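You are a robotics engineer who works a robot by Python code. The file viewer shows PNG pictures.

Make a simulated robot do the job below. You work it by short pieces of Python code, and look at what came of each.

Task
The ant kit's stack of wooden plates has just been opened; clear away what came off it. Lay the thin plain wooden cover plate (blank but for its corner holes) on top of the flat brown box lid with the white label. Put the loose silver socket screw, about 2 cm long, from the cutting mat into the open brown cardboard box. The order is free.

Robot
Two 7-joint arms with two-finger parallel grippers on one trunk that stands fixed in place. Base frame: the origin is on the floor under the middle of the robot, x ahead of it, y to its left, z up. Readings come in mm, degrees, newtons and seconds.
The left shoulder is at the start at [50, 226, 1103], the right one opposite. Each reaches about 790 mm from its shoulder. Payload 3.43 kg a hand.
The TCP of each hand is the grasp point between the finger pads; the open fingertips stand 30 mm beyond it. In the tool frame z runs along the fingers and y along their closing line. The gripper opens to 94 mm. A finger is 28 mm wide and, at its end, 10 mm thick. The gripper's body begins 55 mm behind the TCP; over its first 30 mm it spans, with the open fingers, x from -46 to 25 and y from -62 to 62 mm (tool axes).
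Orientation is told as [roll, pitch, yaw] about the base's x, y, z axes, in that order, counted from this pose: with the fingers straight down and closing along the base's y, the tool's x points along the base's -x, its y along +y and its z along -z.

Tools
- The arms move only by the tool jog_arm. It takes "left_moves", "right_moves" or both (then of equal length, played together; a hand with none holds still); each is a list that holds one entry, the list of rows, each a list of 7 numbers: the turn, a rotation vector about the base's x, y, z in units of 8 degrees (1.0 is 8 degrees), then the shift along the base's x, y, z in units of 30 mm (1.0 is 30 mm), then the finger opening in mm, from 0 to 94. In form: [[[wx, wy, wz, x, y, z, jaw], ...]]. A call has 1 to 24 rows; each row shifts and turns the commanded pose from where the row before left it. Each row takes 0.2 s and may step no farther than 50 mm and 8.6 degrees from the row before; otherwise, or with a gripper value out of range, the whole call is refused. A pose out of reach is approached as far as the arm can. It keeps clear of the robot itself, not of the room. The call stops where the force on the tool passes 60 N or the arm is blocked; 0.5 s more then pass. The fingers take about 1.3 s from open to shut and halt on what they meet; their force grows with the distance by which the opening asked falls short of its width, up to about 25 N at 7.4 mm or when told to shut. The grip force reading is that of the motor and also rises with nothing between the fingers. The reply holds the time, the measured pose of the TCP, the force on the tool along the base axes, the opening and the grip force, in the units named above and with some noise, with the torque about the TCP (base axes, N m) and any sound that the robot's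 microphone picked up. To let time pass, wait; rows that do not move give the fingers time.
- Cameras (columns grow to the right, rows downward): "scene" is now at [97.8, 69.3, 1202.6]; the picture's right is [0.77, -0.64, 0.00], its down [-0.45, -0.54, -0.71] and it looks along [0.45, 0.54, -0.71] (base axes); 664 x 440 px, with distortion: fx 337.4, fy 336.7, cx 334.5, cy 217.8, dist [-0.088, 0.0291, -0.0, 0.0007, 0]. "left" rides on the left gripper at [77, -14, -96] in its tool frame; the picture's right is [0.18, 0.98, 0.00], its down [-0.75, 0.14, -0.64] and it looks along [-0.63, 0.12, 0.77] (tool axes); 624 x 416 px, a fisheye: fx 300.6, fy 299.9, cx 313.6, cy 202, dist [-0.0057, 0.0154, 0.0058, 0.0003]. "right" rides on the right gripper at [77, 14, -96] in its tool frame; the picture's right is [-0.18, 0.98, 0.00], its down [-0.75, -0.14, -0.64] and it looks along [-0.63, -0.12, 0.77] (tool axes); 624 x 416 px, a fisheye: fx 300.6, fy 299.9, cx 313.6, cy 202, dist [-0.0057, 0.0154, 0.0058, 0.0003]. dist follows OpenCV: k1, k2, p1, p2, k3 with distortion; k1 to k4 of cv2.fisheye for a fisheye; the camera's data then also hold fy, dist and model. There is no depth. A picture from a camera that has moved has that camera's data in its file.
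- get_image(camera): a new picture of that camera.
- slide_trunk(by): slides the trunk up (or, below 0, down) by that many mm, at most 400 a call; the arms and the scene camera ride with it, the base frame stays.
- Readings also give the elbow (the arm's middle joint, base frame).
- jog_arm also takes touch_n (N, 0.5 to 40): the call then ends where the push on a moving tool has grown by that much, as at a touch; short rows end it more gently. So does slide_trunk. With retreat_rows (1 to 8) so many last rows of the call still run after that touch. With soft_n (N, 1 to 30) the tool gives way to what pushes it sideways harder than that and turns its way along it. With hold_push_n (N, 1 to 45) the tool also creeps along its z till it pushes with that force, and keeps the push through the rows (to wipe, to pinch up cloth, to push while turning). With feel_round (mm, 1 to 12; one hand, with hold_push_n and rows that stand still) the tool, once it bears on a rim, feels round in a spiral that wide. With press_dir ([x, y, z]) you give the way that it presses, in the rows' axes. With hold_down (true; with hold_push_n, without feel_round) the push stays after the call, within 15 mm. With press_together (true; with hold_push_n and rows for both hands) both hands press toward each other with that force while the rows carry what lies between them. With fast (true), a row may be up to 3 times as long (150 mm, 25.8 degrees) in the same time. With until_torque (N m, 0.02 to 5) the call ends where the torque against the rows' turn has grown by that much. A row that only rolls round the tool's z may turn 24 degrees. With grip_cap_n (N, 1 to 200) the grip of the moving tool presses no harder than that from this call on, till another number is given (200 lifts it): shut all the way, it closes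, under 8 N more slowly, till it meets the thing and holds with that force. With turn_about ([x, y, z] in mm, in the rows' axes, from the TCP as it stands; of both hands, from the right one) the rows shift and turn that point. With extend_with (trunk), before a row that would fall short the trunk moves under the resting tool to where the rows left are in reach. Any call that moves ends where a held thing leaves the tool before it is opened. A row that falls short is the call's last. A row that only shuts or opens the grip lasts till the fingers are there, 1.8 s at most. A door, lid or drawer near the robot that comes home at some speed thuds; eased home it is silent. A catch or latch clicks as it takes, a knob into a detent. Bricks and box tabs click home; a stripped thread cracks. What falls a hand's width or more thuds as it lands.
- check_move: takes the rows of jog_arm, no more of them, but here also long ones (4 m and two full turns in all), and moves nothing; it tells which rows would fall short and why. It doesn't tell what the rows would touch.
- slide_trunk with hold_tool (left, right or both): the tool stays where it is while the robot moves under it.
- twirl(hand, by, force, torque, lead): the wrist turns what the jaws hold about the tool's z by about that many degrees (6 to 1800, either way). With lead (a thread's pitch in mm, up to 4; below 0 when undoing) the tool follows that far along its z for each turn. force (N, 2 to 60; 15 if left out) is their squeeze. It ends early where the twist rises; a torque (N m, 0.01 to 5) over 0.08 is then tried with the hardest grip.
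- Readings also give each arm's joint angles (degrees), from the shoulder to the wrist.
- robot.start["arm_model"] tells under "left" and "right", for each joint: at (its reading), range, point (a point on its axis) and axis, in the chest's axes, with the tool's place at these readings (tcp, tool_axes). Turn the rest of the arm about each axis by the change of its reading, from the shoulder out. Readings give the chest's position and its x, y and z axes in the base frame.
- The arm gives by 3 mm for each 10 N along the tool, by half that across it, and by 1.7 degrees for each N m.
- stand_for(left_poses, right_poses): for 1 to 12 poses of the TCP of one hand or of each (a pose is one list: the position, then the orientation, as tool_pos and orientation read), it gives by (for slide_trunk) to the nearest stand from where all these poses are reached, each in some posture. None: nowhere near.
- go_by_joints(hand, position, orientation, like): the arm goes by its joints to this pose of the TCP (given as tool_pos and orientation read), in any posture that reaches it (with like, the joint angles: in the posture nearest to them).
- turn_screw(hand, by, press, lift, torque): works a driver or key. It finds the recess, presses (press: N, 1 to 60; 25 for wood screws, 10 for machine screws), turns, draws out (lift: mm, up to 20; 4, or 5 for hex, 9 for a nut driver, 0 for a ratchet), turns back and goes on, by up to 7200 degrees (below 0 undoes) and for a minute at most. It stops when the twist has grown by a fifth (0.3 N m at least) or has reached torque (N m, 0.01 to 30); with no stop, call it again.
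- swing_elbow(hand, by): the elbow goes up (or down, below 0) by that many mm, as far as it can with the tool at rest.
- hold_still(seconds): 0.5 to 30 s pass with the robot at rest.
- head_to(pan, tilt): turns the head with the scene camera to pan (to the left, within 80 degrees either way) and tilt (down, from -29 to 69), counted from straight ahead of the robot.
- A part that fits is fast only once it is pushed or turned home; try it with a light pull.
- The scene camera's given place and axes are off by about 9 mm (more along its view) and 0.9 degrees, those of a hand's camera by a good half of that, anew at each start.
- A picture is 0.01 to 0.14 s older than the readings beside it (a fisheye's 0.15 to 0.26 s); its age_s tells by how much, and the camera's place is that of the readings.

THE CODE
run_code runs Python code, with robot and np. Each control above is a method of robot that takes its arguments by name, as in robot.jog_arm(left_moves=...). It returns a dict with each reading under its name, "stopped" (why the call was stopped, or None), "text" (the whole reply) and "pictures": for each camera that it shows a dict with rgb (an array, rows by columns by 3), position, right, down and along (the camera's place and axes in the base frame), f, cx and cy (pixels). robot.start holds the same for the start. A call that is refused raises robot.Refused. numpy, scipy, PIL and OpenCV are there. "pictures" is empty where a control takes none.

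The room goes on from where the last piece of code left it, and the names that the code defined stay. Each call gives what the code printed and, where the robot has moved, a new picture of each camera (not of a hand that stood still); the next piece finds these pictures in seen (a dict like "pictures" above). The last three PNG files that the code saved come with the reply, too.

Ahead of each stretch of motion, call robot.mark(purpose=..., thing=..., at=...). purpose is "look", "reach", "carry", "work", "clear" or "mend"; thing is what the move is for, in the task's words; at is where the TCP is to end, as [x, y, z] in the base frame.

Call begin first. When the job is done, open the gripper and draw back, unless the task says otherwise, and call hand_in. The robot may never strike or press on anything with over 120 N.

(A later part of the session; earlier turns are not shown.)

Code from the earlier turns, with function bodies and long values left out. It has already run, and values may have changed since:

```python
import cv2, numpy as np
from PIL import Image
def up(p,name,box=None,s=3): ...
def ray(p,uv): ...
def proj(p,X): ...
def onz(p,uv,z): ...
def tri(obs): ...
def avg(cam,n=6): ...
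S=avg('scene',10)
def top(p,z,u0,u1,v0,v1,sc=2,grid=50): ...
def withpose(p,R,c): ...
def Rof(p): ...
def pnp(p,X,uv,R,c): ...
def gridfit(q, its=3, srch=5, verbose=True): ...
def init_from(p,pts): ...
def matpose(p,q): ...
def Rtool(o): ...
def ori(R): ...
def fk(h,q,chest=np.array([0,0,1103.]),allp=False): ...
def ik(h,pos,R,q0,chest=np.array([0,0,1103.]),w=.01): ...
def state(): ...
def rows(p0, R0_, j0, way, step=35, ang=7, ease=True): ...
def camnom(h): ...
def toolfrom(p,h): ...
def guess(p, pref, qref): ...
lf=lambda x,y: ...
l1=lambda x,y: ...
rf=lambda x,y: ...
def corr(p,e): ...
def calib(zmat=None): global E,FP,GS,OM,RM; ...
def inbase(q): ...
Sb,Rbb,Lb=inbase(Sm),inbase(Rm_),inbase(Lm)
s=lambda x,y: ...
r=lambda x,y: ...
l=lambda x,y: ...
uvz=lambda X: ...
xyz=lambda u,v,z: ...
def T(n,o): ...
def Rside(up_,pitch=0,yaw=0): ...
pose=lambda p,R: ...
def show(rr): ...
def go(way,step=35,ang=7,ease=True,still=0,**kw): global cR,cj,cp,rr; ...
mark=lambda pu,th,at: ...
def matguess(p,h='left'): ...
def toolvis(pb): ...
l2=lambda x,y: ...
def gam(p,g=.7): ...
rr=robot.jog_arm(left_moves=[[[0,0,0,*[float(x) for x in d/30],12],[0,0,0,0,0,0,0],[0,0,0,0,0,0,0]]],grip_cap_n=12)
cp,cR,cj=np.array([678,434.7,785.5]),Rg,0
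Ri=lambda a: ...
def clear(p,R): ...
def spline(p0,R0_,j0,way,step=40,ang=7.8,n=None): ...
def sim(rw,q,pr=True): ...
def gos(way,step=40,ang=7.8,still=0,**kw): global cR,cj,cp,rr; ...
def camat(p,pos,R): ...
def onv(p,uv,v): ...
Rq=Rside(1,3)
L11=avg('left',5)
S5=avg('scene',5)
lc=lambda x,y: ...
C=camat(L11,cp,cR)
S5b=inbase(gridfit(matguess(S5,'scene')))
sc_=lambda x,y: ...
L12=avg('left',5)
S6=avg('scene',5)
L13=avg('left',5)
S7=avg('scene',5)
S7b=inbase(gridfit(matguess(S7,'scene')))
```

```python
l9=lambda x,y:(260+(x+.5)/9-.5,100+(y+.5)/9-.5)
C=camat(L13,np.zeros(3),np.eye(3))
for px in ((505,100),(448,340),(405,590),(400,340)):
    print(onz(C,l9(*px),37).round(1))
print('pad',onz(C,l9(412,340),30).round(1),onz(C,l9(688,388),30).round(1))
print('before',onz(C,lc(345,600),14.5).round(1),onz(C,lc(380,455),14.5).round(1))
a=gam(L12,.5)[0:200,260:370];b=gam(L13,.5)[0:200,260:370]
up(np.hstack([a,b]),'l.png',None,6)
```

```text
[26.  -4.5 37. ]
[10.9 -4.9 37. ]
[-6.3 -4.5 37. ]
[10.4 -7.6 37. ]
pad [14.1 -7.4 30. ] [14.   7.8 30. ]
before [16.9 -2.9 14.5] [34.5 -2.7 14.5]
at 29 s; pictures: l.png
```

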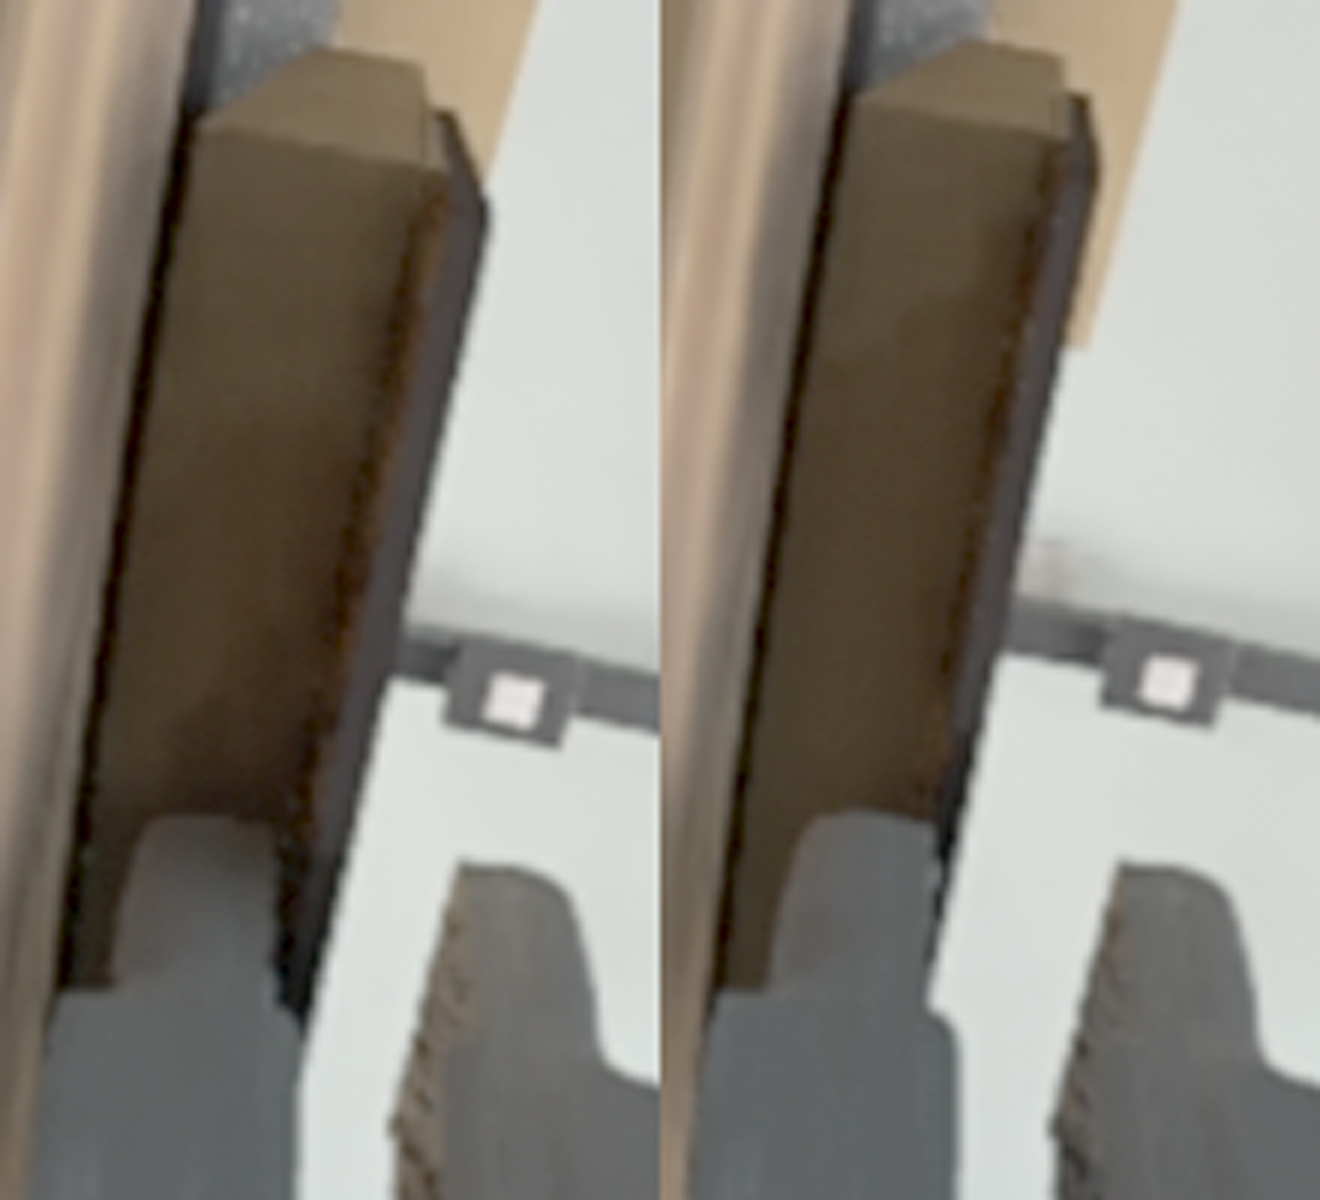

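```python
mark('work','wooden cover plate',xyz(-17.5,474.5,787.2))
go([(xyz(-17.5,451,787.2),Rq,14),(xyz(-17.5,474.5,787.2),Rq,14)],step=4.5,touch_n=3)
L14=avg('left',5);S8=avg('scene',5)
up(gam(L14,.55),'l.png',(240,0,390,200),6)
S8b=inbase(gridfit(matguess(S8,'scene')))
Image.fromarray(np.hstack([top(S8b,770.5,-110,70,440,700,4,10),top(Sb,770.5,-110,70,440,700,4,10)])).save('s.png')
```

```text
stopped: None
clock: 31.4
left_tool_pos: [324.1, 346.2, 786.8]
left_orientation: [87.3, 0.0, -45.0]
left_wrist_force: [-0.7, 0.0, 0.5]
left_ft_torque: [0.03, -0.04, 0.04]
left_gripper_width: 13.8
left_finger_force: 0.1
left_joint angles: [-15.6, 43.5, -40.9, 118.9, -66.7, -94.5, 13.0]
left_elbow: [6.5, 428.4, 877.2]
left joints allow a turn about the tool's z of: [190.0, -160.0]
chest position: [-0.8, 0.8, 1103.6]
commanded [323.1 347.9 787.2] [ 87.  -0. -45.]
pts 50 of 51 rms 0.24
at 31 s; pictures: scene, left, l.png, s.png
```

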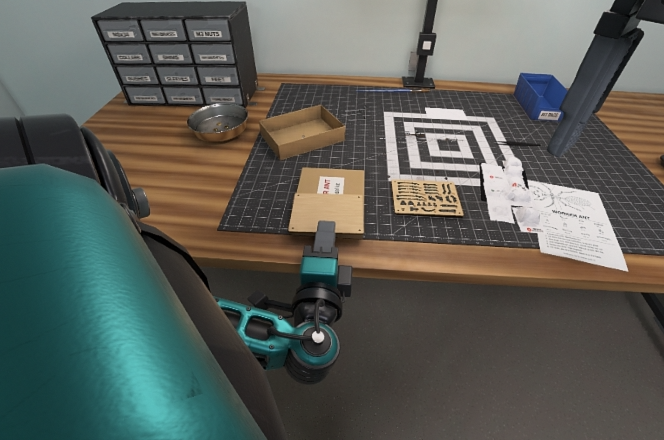

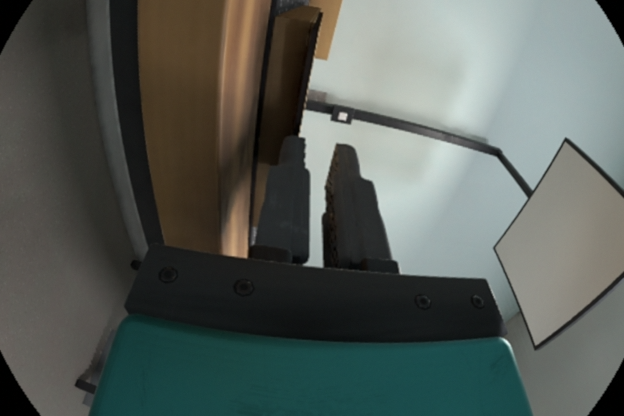

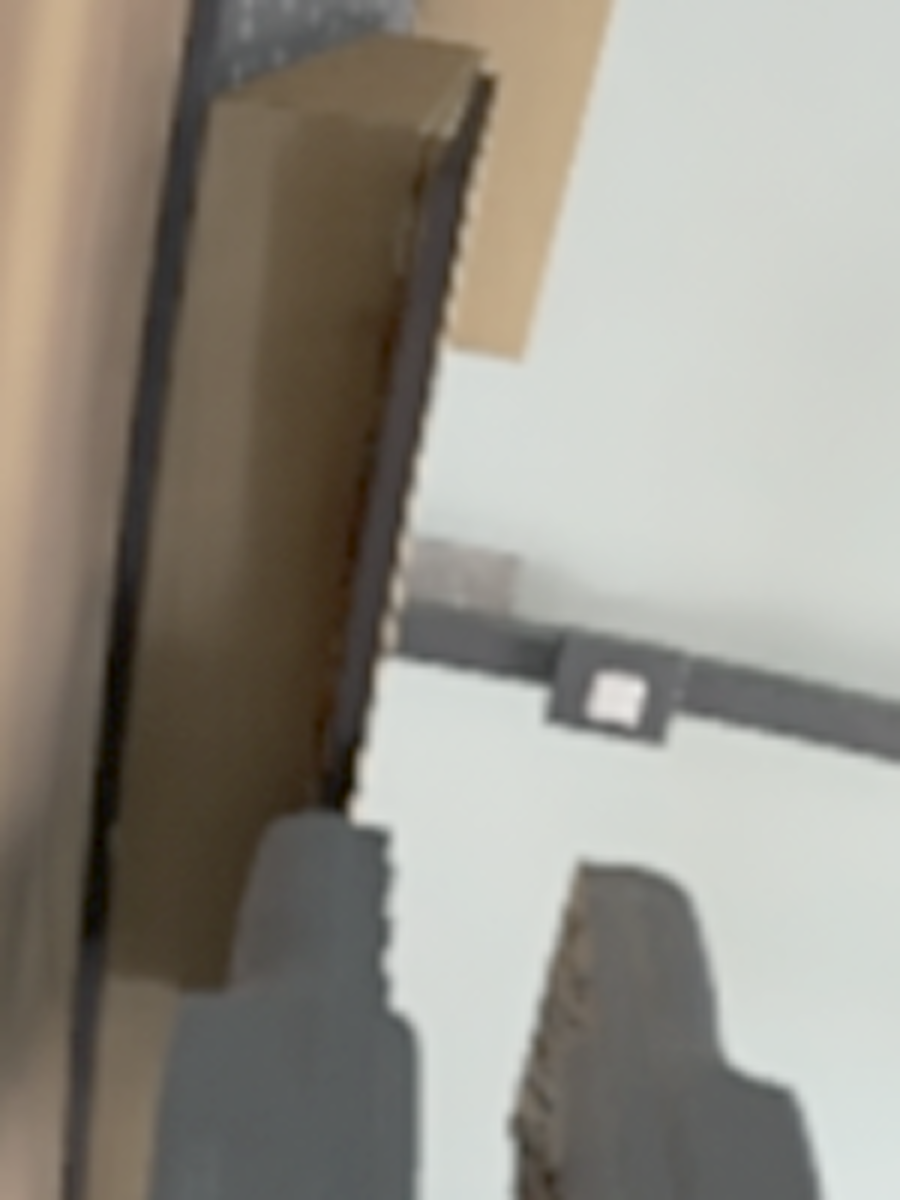

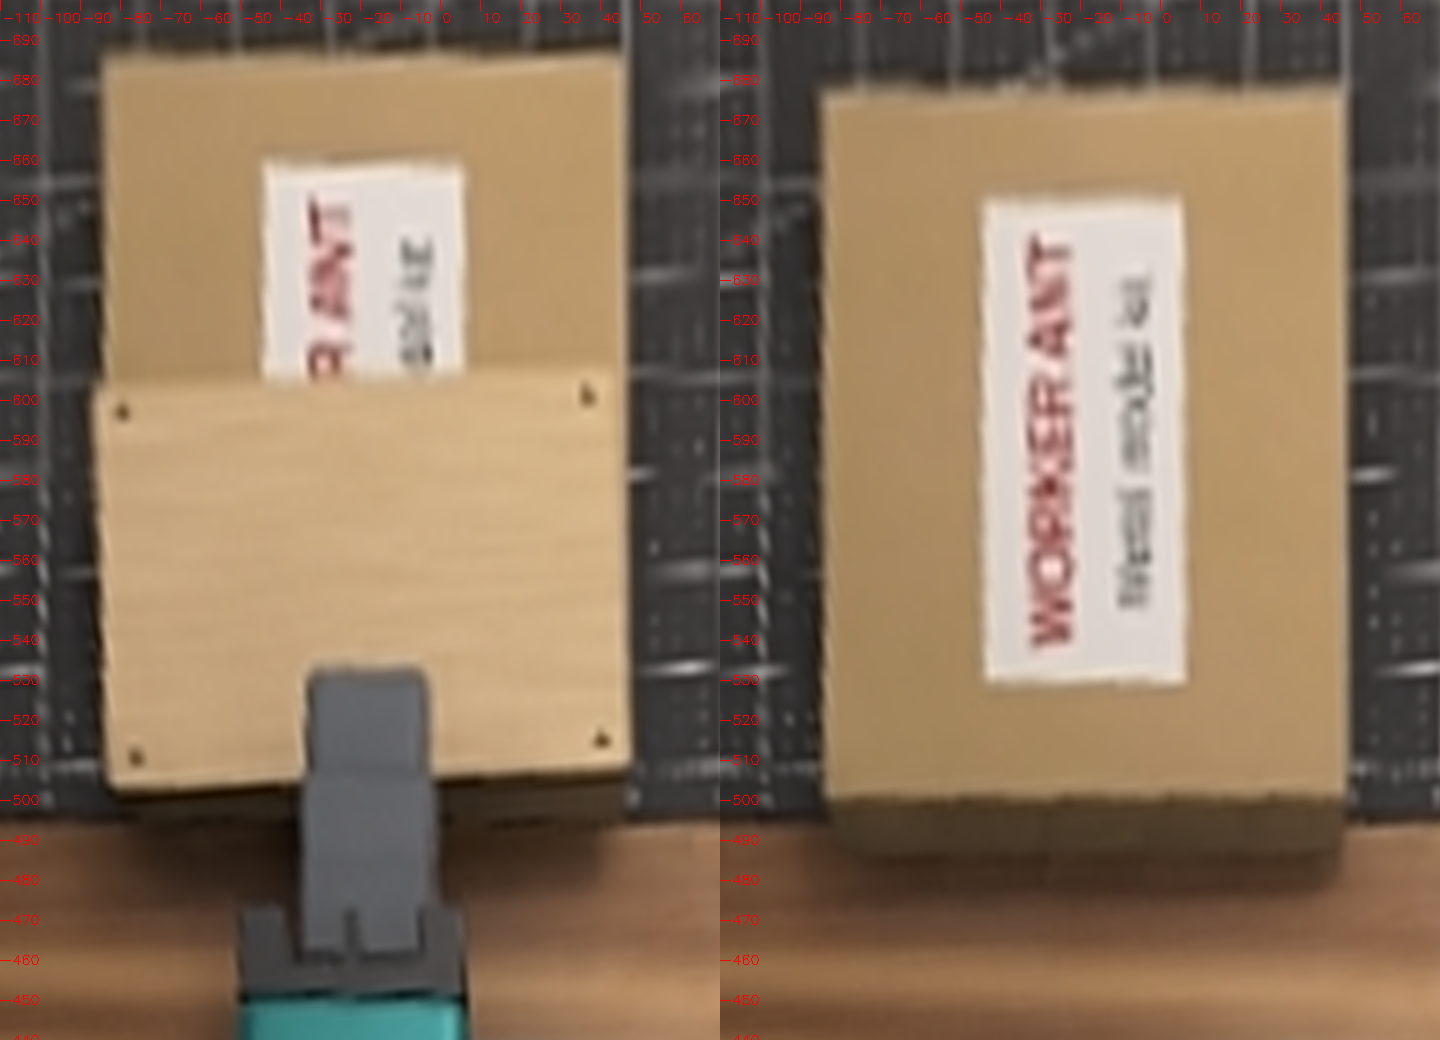

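```python
W=[(xyz(-17.5,455,795),Rq,16),(xyz(-17.5,425,825),Rq,45),(xyz(-17.5,405,865),Rq,85)]
c=robot.check_move(left_moves=[spline(cp,cR,cj,W,step=20)])['text'];print(c)
if c.startswith('every'):
    mark('clear','wooden cover plate',W[-1][0])
    gos(W,step=20)
L15=avg('left',5);S9=avg('scene',6)
up(gam(L15,.7),'l.png',(130,0,420,270),4)
up(S9,'s.png',(200,60,664,300),4)
d=np.abs(S9['rgb'].astype(int)-S['rgb']).clip(0,85)*3;up(d.astype(np.uint8),'d.png',(80,0,664,300),2.5)
```

```text
every row is in reach
stopped: None
clock: 33.6
left_tool_pos: [274.2, 295.3, 863.7]
left_orientation: [87.2, 0.1, -45.0]
left_wrist_force: [0.7, 0.1, -0.2]
left_ft_torque: [0.0, -0.01, -0.04]
left_gripper_width: 85.2
left_finger_force: 0.1
left_joint angles: [-16.1, 42.5, -50.1, 137.0, -76.4, -106.9, -2.7]
left_elbow: [-3.0, 419.3, 872.5]
left joints allow a turn about the tool's z of: [170.0, -10.0]
chest position: [-0.8, 0.8, 1104.2]
commanded [274.  298.8 865. ] [-17.5 405.  865. ] [ 87.  -0. -45.]
at 34 s; pictures: scene, left, l.png, s.png, d.png
```

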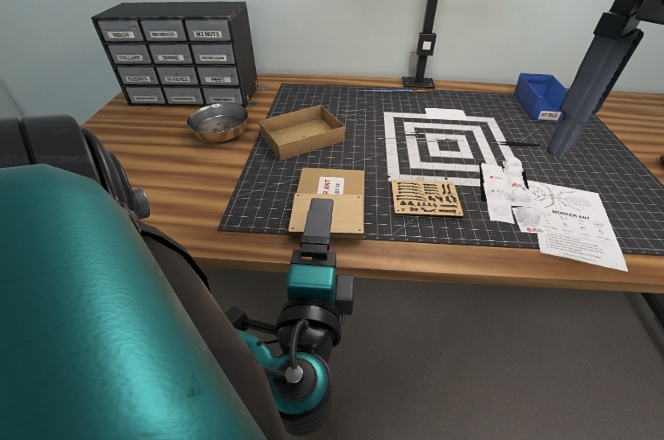

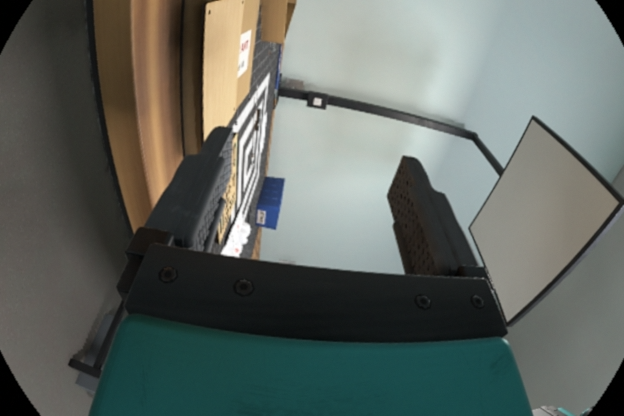

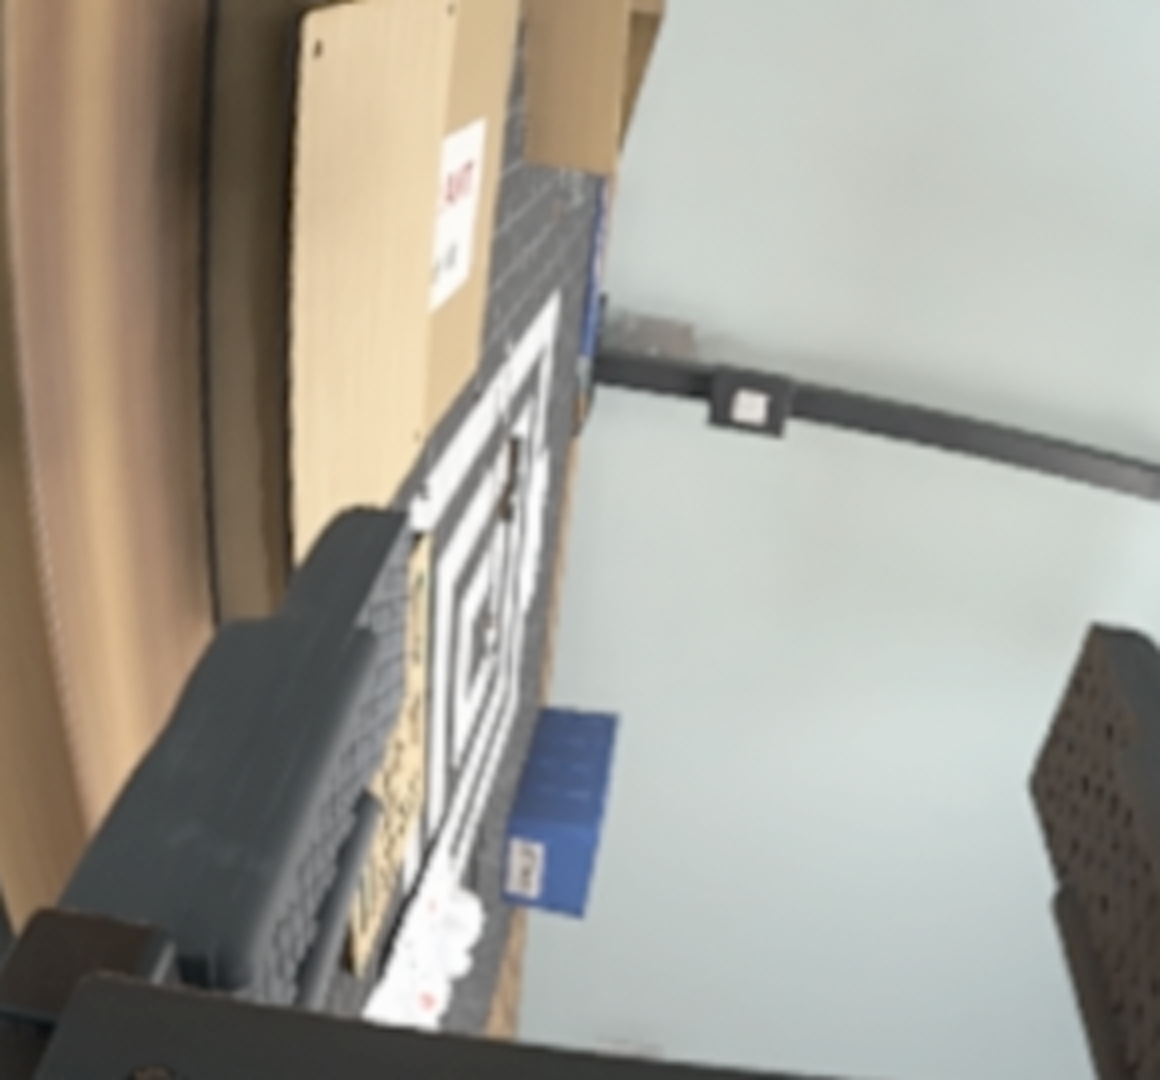

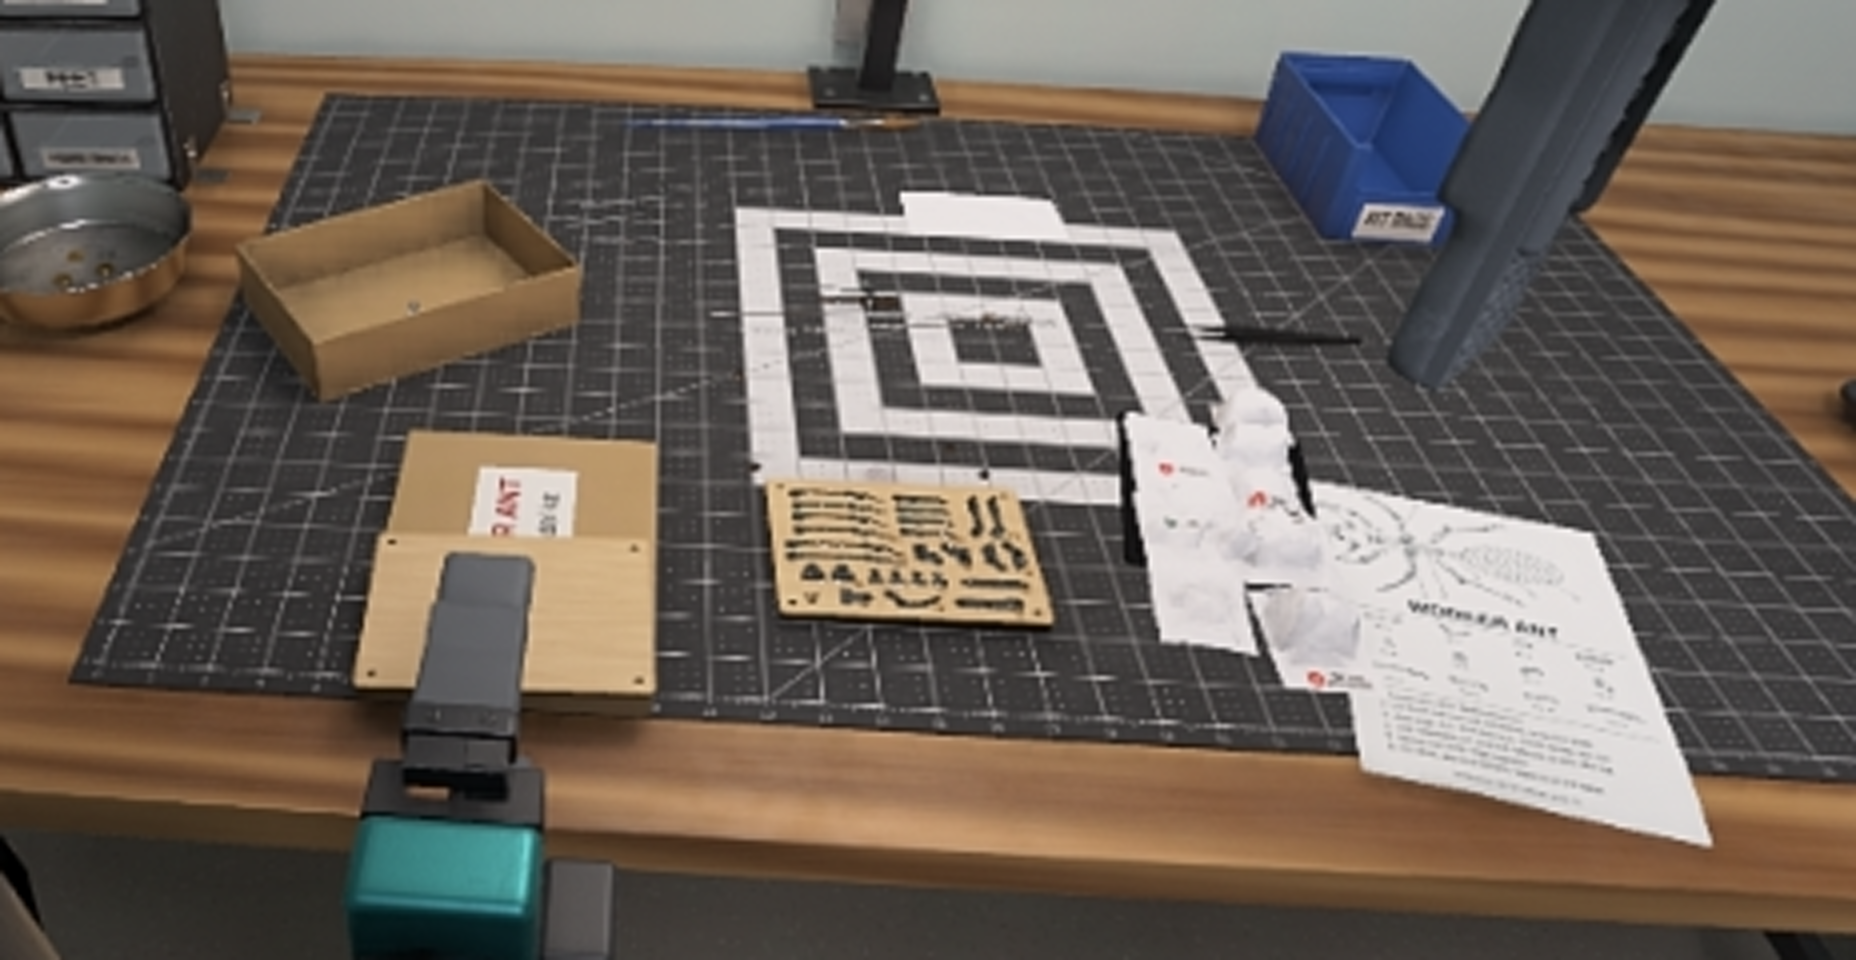

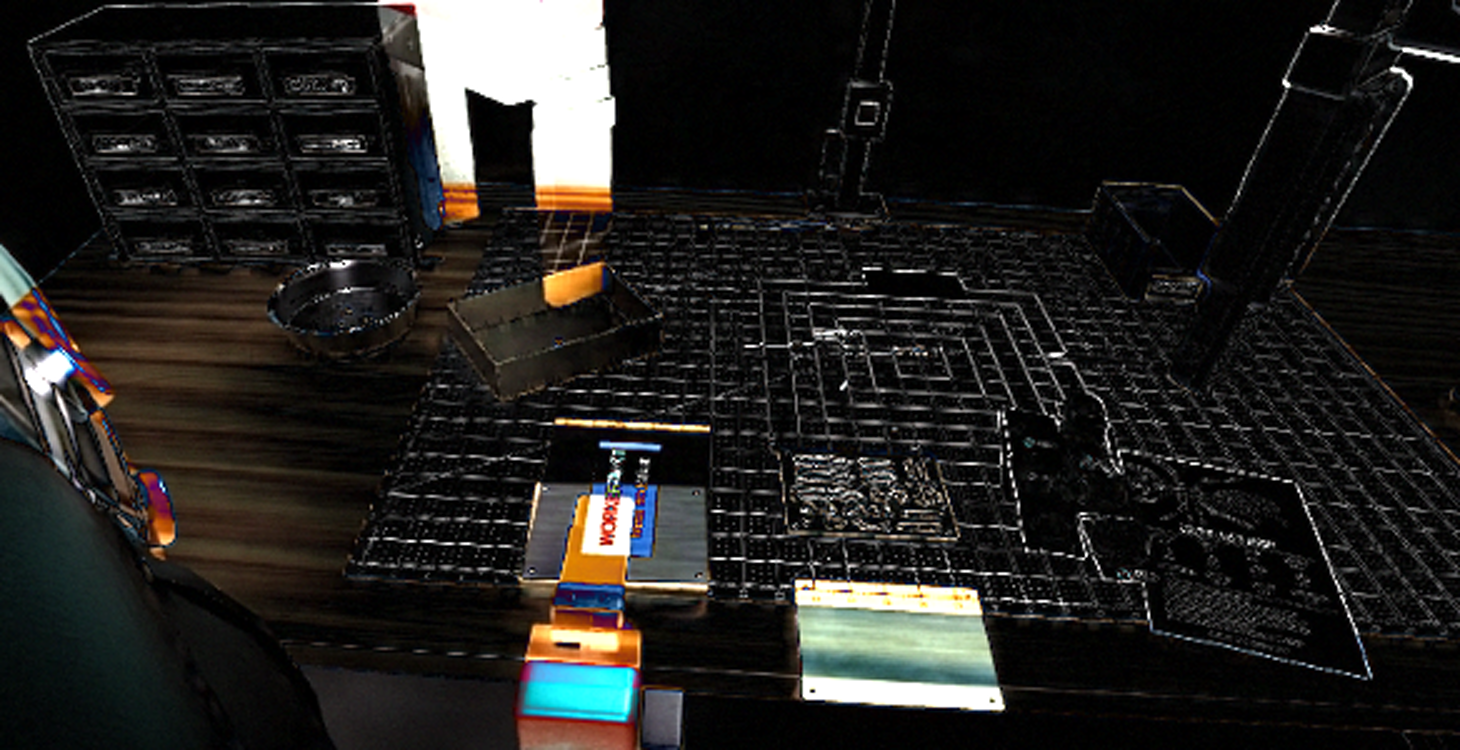

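Request:
hand_in()

```text
Handed in.
```

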